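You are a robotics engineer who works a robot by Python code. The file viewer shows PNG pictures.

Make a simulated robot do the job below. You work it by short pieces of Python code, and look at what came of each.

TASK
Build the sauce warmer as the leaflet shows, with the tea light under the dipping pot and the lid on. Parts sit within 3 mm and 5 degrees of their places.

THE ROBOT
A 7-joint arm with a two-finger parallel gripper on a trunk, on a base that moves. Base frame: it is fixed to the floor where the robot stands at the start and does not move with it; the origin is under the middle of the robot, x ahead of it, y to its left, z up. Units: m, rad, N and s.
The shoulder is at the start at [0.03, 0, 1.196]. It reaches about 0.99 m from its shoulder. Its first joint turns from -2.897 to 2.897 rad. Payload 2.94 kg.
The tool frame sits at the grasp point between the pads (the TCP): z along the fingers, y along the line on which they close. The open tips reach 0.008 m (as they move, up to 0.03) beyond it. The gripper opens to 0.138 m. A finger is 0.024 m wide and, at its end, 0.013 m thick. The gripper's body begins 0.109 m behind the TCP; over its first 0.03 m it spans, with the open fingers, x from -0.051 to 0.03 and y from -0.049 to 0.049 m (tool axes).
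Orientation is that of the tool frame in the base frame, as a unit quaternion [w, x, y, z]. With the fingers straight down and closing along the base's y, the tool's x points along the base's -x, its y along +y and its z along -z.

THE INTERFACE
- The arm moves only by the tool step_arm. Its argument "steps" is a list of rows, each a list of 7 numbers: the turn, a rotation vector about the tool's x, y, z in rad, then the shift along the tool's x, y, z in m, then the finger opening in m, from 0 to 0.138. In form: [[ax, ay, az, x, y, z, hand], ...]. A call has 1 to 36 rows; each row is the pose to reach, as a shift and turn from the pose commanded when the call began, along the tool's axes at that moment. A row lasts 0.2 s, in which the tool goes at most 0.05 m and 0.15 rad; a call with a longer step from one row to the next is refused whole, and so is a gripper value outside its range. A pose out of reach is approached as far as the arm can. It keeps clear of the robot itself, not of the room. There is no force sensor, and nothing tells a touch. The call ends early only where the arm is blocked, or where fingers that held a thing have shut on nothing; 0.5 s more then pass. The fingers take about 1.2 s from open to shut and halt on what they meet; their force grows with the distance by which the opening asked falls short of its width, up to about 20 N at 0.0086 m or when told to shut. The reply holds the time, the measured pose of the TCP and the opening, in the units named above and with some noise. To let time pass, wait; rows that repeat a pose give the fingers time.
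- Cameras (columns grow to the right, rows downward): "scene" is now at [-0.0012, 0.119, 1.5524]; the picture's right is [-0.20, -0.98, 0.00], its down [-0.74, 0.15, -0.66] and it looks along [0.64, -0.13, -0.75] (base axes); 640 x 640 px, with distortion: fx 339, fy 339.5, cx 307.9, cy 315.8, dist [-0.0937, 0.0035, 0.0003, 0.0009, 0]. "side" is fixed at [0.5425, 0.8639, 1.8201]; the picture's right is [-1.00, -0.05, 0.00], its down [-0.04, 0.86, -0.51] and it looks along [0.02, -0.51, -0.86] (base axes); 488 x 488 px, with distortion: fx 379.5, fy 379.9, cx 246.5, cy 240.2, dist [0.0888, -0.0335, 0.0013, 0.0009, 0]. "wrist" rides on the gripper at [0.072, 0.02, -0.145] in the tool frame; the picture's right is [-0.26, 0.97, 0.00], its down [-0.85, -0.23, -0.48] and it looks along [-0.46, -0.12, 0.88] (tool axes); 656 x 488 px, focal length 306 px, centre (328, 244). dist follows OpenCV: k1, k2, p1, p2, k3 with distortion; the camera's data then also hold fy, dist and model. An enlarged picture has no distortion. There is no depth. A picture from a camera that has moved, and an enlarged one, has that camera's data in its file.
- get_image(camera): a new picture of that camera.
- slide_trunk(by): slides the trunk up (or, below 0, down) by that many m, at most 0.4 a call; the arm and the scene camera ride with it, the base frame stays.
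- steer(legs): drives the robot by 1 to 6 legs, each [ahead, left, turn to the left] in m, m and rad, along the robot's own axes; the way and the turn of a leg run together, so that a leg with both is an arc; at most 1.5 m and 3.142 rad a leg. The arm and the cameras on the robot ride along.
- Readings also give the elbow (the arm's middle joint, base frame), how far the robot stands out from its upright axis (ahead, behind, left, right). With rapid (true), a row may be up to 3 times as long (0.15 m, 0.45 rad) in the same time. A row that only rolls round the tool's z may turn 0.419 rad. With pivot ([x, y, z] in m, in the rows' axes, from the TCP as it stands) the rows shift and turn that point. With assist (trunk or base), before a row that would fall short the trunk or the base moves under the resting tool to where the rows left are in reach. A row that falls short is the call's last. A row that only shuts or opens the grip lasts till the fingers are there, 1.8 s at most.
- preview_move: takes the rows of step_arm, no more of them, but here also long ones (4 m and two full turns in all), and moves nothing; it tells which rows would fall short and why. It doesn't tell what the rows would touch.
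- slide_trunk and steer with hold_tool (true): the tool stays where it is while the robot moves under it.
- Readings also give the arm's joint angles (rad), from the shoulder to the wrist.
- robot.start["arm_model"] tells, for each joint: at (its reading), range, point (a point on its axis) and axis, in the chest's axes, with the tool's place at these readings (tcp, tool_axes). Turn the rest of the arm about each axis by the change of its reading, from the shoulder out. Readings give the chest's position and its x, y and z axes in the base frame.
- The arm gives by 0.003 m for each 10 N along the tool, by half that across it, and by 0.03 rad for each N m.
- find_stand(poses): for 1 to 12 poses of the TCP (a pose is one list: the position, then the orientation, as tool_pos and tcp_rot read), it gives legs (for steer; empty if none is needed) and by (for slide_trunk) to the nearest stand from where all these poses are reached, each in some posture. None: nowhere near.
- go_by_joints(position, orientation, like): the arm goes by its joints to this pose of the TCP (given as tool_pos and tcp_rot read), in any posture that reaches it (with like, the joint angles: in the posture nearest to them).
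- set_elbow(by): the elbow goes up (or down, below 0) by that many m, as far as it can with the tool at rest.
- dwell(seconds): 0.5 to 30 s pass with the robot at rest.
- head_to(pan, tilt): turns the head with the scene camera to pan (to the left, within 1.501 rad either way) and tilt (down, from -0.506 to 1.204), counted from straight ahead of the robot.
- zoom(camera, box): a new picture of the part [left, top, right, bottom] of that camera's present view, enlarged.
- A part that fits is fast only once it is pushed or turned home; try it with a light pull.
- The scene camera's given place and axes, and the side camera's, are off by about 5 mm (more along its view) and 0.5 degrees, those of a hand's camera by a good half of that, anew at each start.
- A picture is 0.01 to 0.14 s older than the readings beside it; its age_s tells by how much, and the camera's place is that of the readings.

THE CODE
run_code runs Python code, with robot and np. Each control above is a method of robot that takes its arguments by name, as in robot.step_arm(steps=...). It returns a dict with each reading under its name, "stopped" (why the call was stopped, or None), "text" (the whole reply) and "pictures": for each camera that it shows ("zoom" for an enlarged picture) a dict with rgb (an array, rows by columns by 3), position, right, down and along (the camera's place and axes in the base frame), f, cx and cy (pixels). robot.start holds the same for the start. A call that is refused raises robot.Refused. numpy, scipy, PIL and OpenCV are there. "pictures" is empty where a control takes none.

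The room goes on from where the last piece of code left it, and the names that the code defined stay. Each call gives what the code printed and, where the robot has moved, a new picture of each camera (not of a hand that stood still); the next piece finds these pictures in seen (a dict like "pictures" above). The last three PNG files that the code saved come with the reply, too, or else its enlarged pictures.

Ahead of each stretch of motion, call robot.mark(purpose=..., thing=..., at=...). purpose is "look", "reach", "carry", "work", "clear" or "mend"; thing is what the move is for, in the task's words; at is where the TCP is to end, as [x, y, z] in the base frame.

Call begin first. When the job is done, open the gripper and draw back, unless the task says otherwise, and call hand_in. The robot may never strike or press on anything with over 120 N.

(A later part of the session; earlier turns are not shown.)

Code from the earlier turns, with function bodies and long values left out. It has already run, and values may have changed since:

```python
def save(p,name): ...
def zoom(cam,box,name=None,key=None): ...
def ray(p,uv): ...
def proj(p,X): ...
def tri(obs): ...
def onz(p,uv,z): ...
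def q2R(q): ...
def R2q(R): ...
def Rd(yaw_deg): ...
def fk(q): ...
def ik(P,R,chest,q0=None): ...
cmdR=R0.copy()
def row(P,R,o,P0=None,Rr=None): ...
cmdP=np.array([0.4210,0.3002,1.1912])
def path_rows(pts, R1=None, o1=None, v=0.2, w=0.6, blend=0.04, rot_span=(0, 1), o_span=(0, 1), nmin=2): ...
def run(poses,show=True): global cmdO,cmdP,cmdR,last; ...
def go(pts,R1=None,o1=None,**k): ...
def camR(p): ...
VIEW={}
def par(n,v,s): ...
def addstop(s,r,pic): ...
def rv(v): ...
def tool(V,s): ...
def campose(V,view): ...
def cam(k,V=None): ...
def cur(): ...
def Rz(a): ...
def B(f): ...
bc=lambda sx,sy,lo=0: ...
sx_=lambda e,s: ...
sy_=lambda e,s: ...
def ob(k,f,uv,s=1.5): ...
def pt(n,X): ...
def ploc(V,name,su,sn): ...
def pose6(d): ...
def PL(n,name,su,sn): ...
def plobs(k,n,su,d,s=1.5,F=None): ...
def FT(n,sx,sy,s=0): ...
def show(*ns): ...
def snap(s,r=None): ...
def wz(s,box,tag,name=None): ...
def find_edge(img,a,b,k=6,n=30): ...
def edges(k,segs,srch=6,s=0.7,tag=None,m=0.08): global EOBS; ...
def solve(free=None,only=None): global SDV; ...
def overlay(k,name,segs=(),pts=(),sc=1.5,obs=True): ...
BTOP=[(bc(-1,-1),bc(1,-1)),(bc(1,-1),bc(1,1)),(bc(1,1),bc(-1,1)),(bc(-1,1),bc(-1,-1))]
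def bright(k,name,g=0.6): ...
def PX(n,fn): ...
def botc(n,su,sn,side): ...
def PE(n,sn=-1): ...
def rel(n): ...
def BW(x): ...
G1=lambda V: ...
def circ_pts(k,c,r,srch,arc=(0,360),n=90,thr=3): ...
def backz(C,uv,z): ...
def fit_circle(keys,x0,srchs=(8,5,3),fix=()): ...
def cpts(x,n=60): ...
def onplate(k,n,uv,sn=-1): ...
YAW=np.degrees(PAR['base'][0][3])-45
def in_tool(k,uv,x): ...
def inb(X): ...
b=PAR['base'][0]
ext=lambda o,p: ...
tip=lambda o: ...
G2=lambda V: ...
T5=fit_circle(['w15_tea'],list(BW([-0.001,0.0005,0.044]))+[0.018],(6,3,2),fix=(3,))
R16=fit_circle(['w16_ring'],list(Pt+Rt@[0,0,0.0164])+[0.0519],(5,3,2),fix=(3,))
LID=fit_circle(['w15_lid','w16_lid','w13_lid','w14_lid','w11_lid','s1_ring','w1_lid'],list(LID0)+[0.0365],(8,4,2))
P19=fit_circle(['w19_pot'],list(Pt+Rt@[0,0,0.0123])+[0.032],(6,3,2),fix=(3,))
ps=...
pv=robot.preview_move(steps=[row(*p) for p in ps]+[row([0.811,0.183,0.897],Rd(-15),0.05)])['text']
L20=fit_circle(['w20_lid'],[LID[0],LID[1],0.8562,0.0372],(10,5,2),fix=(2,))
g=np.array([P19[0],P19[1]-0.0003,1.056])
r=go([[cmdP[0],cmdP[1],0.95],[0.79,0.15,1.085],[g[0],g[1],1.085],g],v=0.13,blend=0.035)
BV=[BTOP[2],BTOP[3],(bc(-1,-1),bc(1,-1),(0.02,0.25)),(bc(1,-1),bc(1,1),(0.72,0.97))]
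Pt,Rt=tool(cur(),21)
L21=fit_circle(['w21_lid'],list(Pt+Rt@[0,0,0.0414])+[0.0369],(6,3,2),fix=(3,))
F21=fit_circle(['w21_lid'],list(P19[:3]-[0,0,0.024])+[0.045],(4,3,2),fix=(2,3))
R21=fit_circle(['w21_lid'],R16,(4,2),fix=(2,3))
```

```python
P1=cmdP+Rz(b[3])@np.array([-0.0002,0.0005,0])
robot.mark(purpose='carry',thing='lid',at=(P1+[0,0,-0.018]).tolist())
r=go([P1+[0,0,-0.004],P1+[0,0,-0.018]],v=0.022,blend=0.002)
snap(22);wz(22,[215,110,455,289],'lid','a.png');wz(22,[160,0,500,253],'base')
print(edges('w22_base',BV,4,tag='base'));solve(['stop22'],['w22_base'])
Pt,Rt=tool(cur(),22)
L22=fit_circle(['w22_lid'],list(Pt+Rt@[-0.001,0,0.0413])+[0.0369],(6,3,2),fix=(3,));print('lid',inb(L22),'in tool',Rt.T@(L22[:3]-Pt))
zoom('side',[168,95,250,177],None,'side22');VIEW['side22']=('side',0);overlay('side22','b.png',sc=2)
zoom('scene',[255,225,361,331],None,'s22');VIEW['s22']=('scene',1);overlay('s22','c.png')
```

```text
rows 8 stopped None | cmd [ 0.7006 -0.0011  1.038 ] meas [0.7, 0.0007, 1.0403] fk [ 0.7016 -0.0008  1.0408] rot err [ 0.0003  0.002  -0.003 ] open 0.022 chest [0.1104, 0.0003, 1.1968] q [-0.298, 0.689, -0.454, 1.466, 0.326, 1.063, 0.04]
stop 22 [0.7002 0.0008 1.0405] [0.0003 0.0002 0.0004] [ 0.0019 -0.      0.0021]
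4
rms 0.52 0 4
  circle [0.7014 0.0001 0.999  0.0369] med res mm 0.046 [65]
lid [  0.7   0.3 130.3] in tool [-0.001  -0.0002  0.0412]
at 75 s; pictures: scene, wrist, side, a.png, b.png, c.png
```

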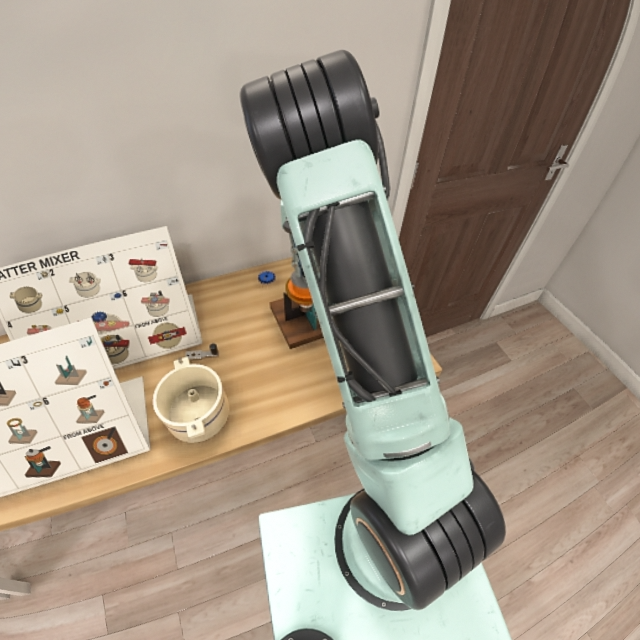

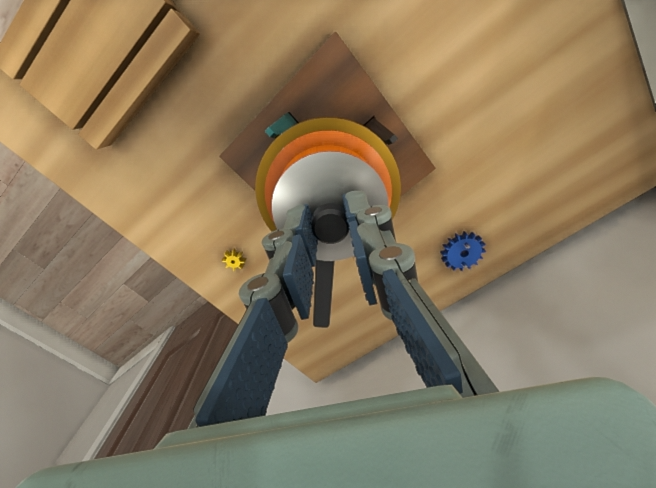

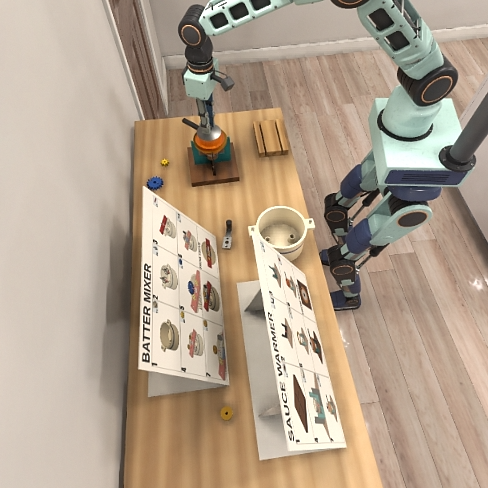

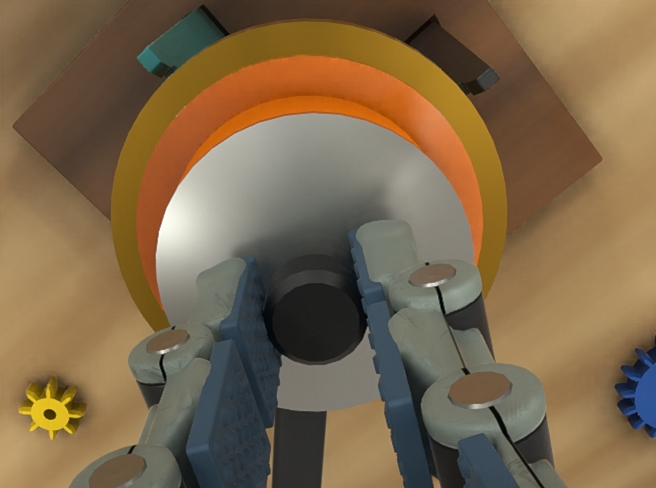

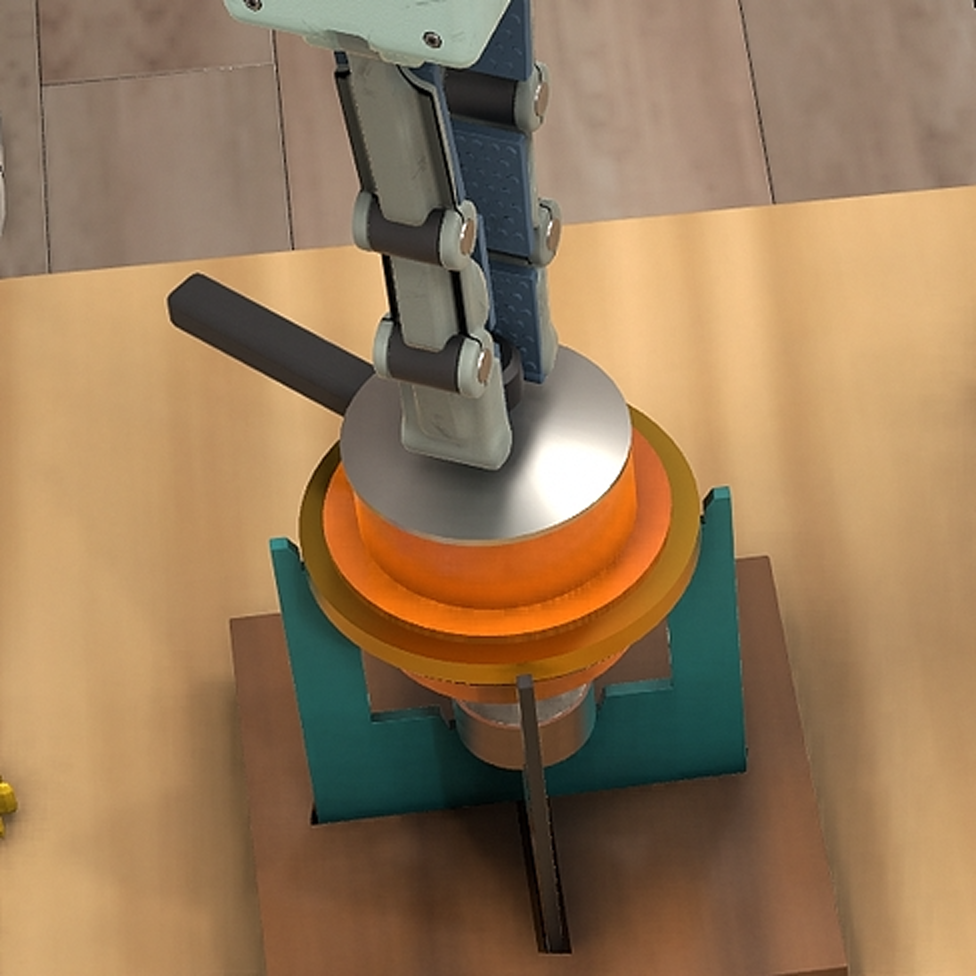

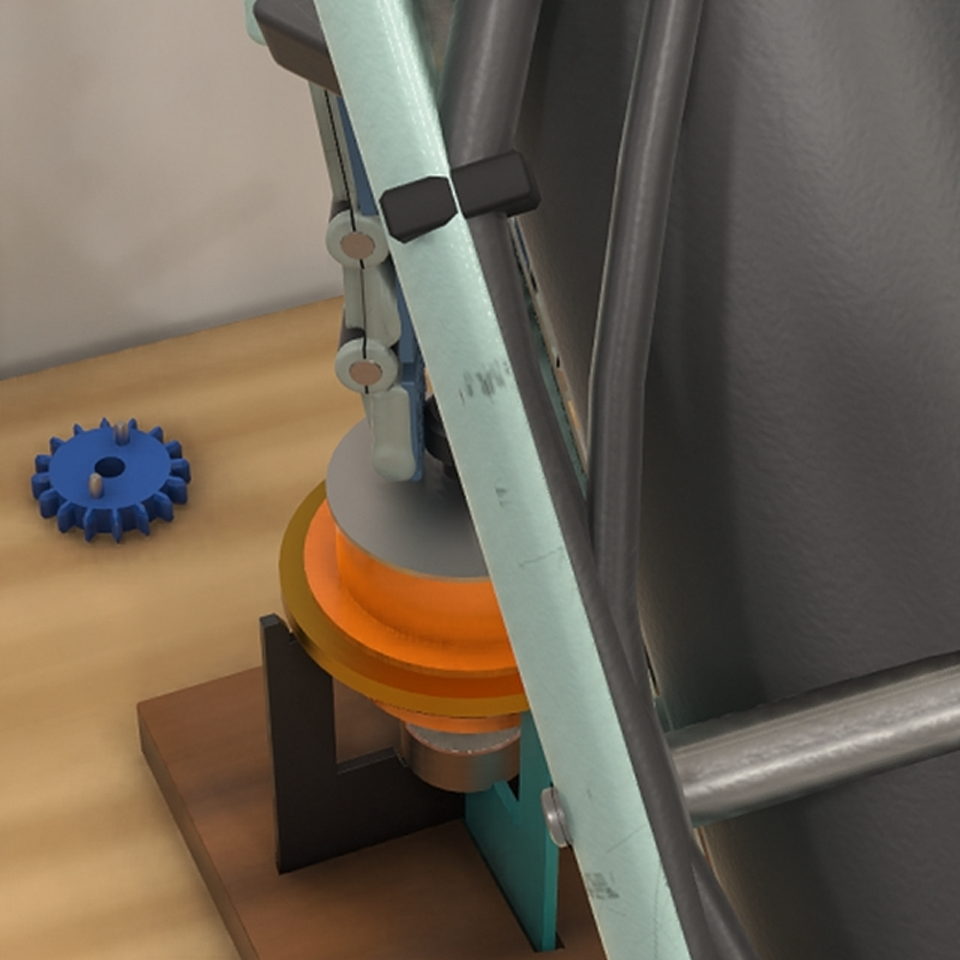

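```python
robot.mark(purpose='clear',thing='lid',at=[0.58,-0.08,1.13])
r=run([(cmdP,cmdR,0.045)])
r=go([[cmdP[0],cmdP[1],1.12],[0.58,-0.08,1.13]],o1=0.138,v=0.15,blend=0.035,o_span=(0.1,1))
snap(23);C=cam('w23_all');c=proj(C,BW([0,0,0.06]));print(c)
x0=int(np.clip(c[0]-120,0,416));y0=int(np.clip(c[1]-90,0,309));wz(23,[x0,y0,x0+240,y0+179],'all2')
print(edges('w23_all2',BTOP,4,tag='base'));solve(['stop23'],['w23_all2'])
zoom('side',[168,95,250,177],None,'side23');VIEW['side23']=('side',0)
zoom('scene',[255,243,361,349],None,'s23');VIEW['s23']=('scene',1)
ks=['w23_all2','side23','s23']
Lf=fit_circle(ks,L22,(4,2),fix=(3,));Ff=fit_circle(ks,F21,(3,2),fix=(3,));Rf=fit_circle(ks,R21,(3,2),fix=(3,));print('lid',inb(Lf),'flange',inb(Ff),'ring',inb(Rf))
hp=[P19[:3]+[r_*np.cos(np.radians(YAW)),r_*np.sin(np.radians(YAW)),-0.004] for r_ in np.linspace(0.04,0.103,8)]
for k,n,s in zip(ks,['a.png','b.png','c.png'],[1.5,2,1.5]): overlay(k,n,BTOP[2:],pts=cpts(Lf,30)+hp+cpts(T5+[0,0,-0.016,0.001],24),sc=s,obs=False)
```

```text
rows 1 stopped None | cmd [ 0.7006 -0.0011  1.038 ] meas [0.7002, 0.0013, 1.0382] fk [ 0.7004 -0.0019  1.0369] rot err [ 0.0003  0.002  -0.003 ] open 0.045 chest [0.11, -0.0008, 1.1963] q [-0.298, 0.691, -0.452, 1.473, 0.326, 1.054, 0.038]
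rows 11 stopped None | cmd [ 0.58 -0.08  1.13] meas [0.5799, -0.0791, 1.13] fk [ 0.5804 -0.0801  1.1297] rot err [ 0.0015 -0.0042 -0.0011] open 0.1379 chest [0.1098, -0.0007, 1.1964] q [-0.274, 0.283, -0.538, 1.813, 0.166, 1.086, -0.061]
stop 23 [ 0.5804 -0.0788  1.1305] [0.001  0.0007 0.0011] [-0.0005 -0.0003  0.0007]
[435.819  209.2748]
4
rms 1.77 0 4
  out w23_all2 [280. 367. 488. 228.] [-3.3  3.6]
  circle [0.7012 0.0002 0.9989 0.0369] med res mm 0.211 [68, 80, 80]
  circle [ 0.7006 -0.0009  0.973   0.045 ] med res mm 0.189 [50, 70, 65]
  circle [ 0.7003 -0.001   0.9698  0.0519] med res mm 0.178 [46, 65, 63]
lid [  0.5   0.4 130.3] flange [ -0.3  -0.5 104.4] ring [ -0.6  -0.6 101.2]
at 78 s; pictures: scene, wrist, side, a.png, b.png, c.png
```

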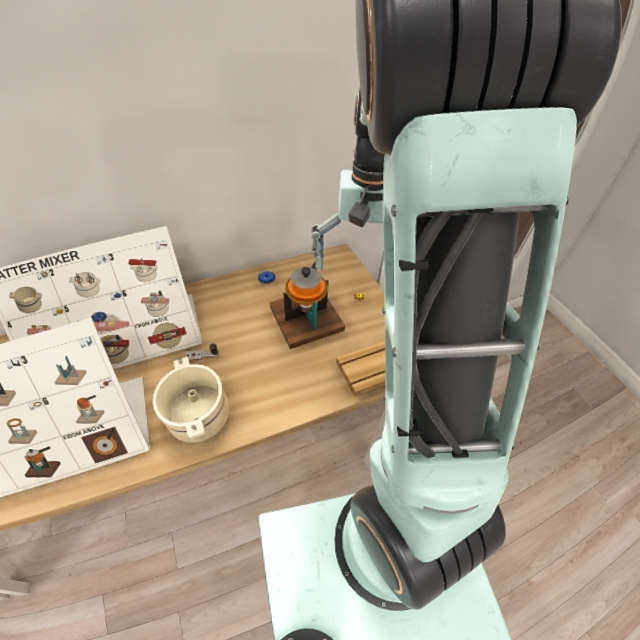

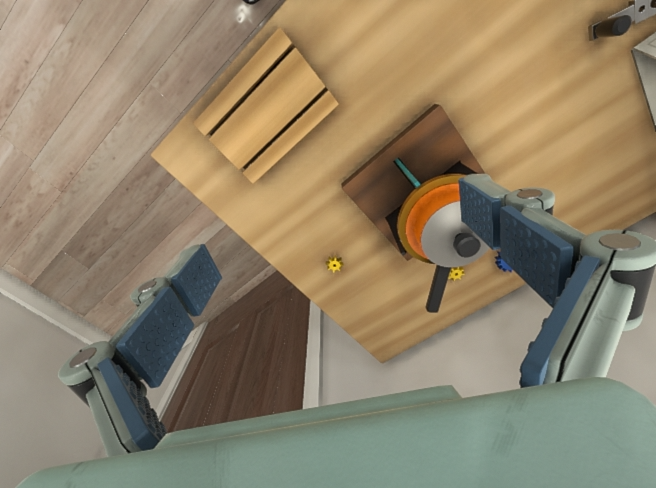

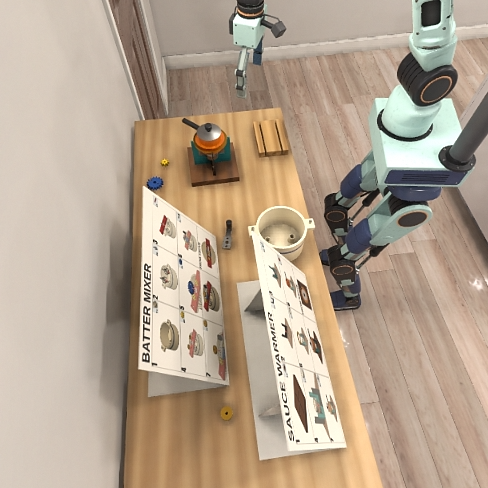

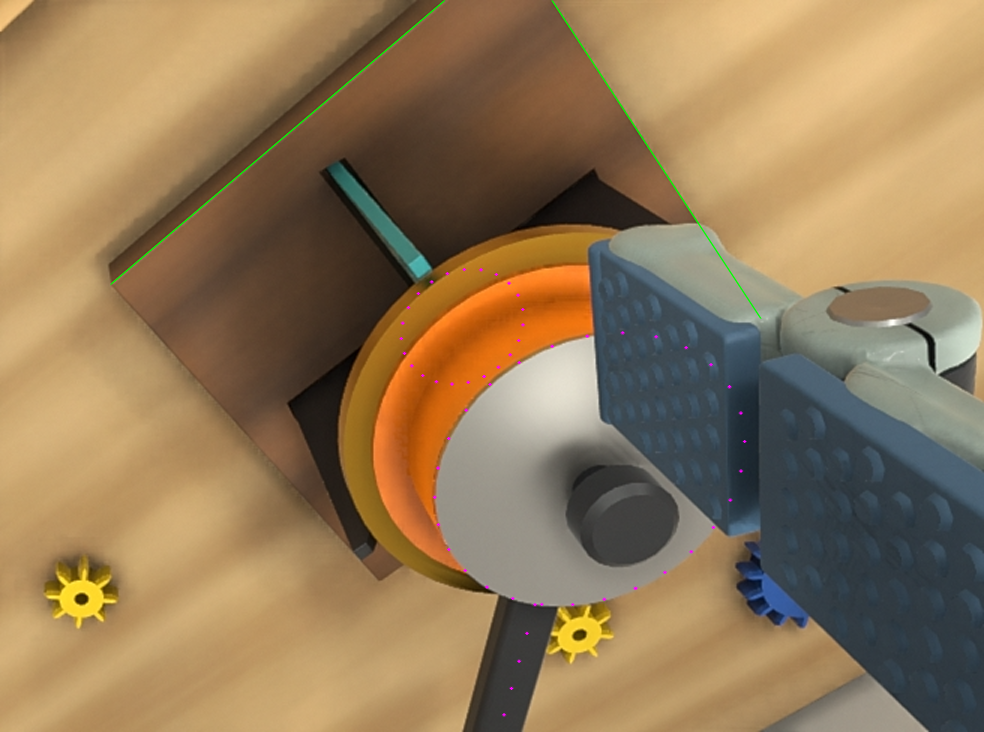

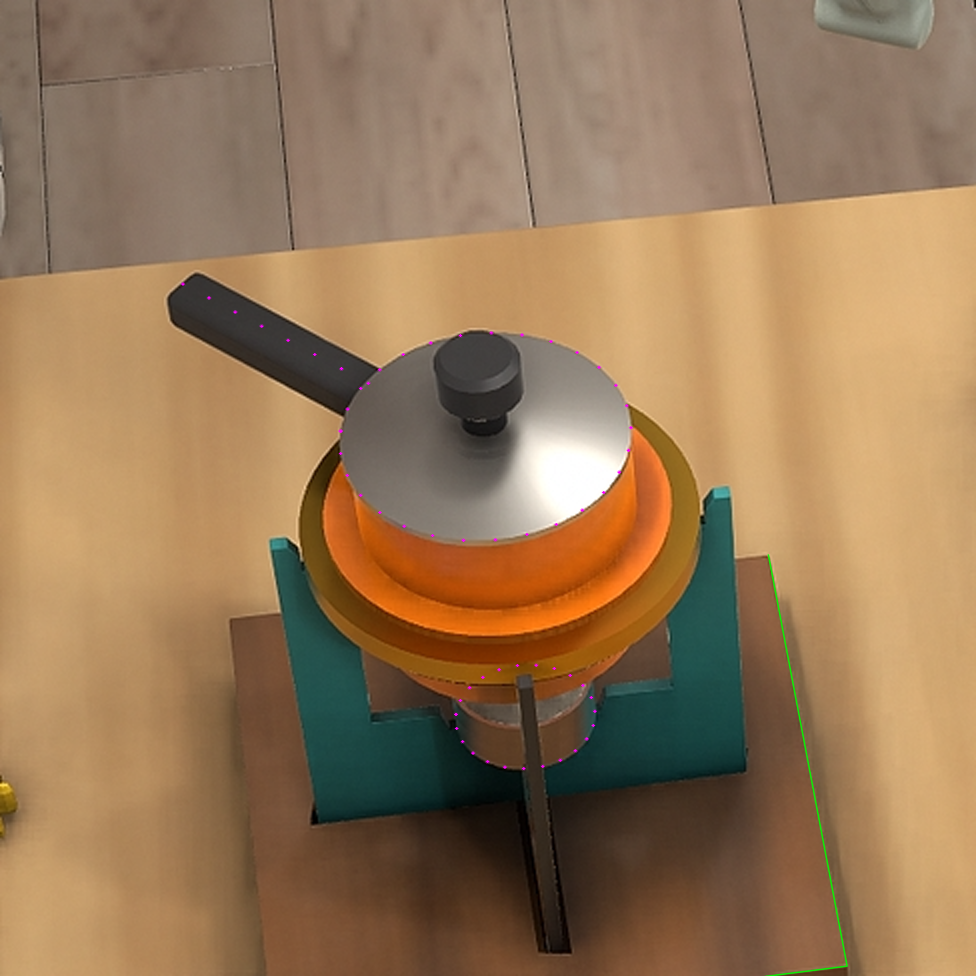

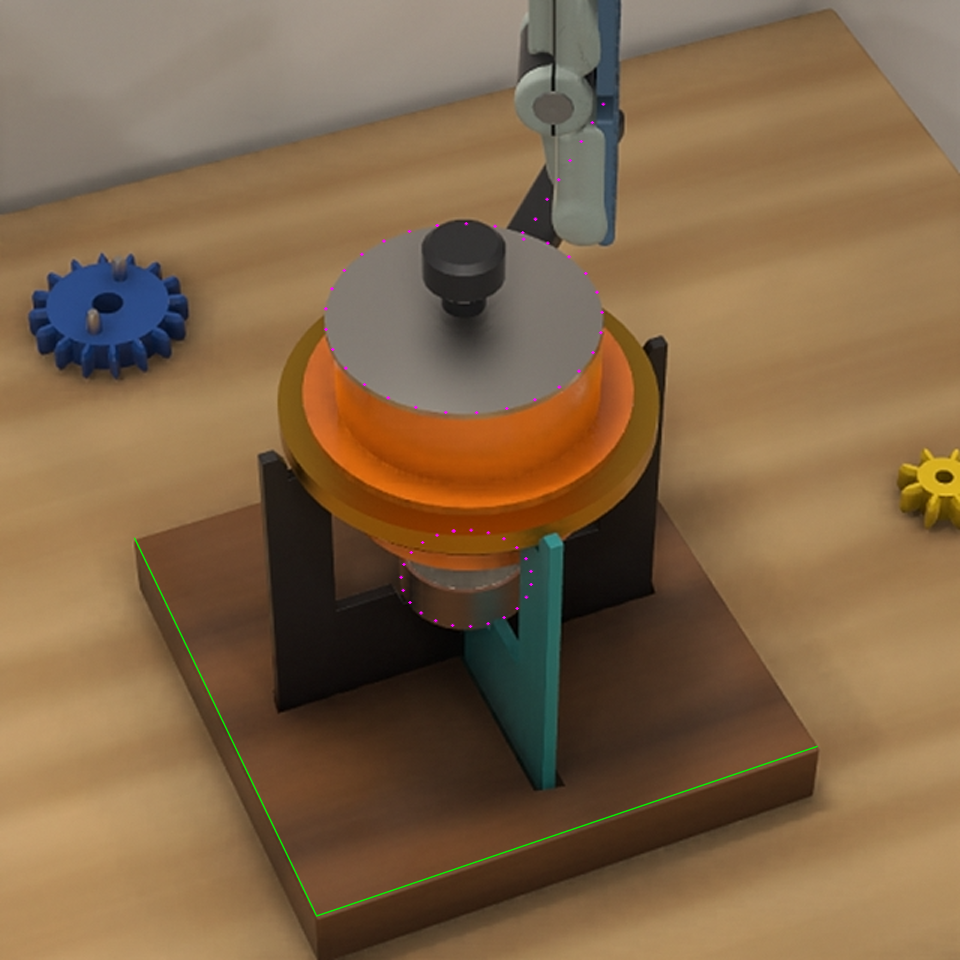

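Request:
hand_in()

```text
Handed in.
```

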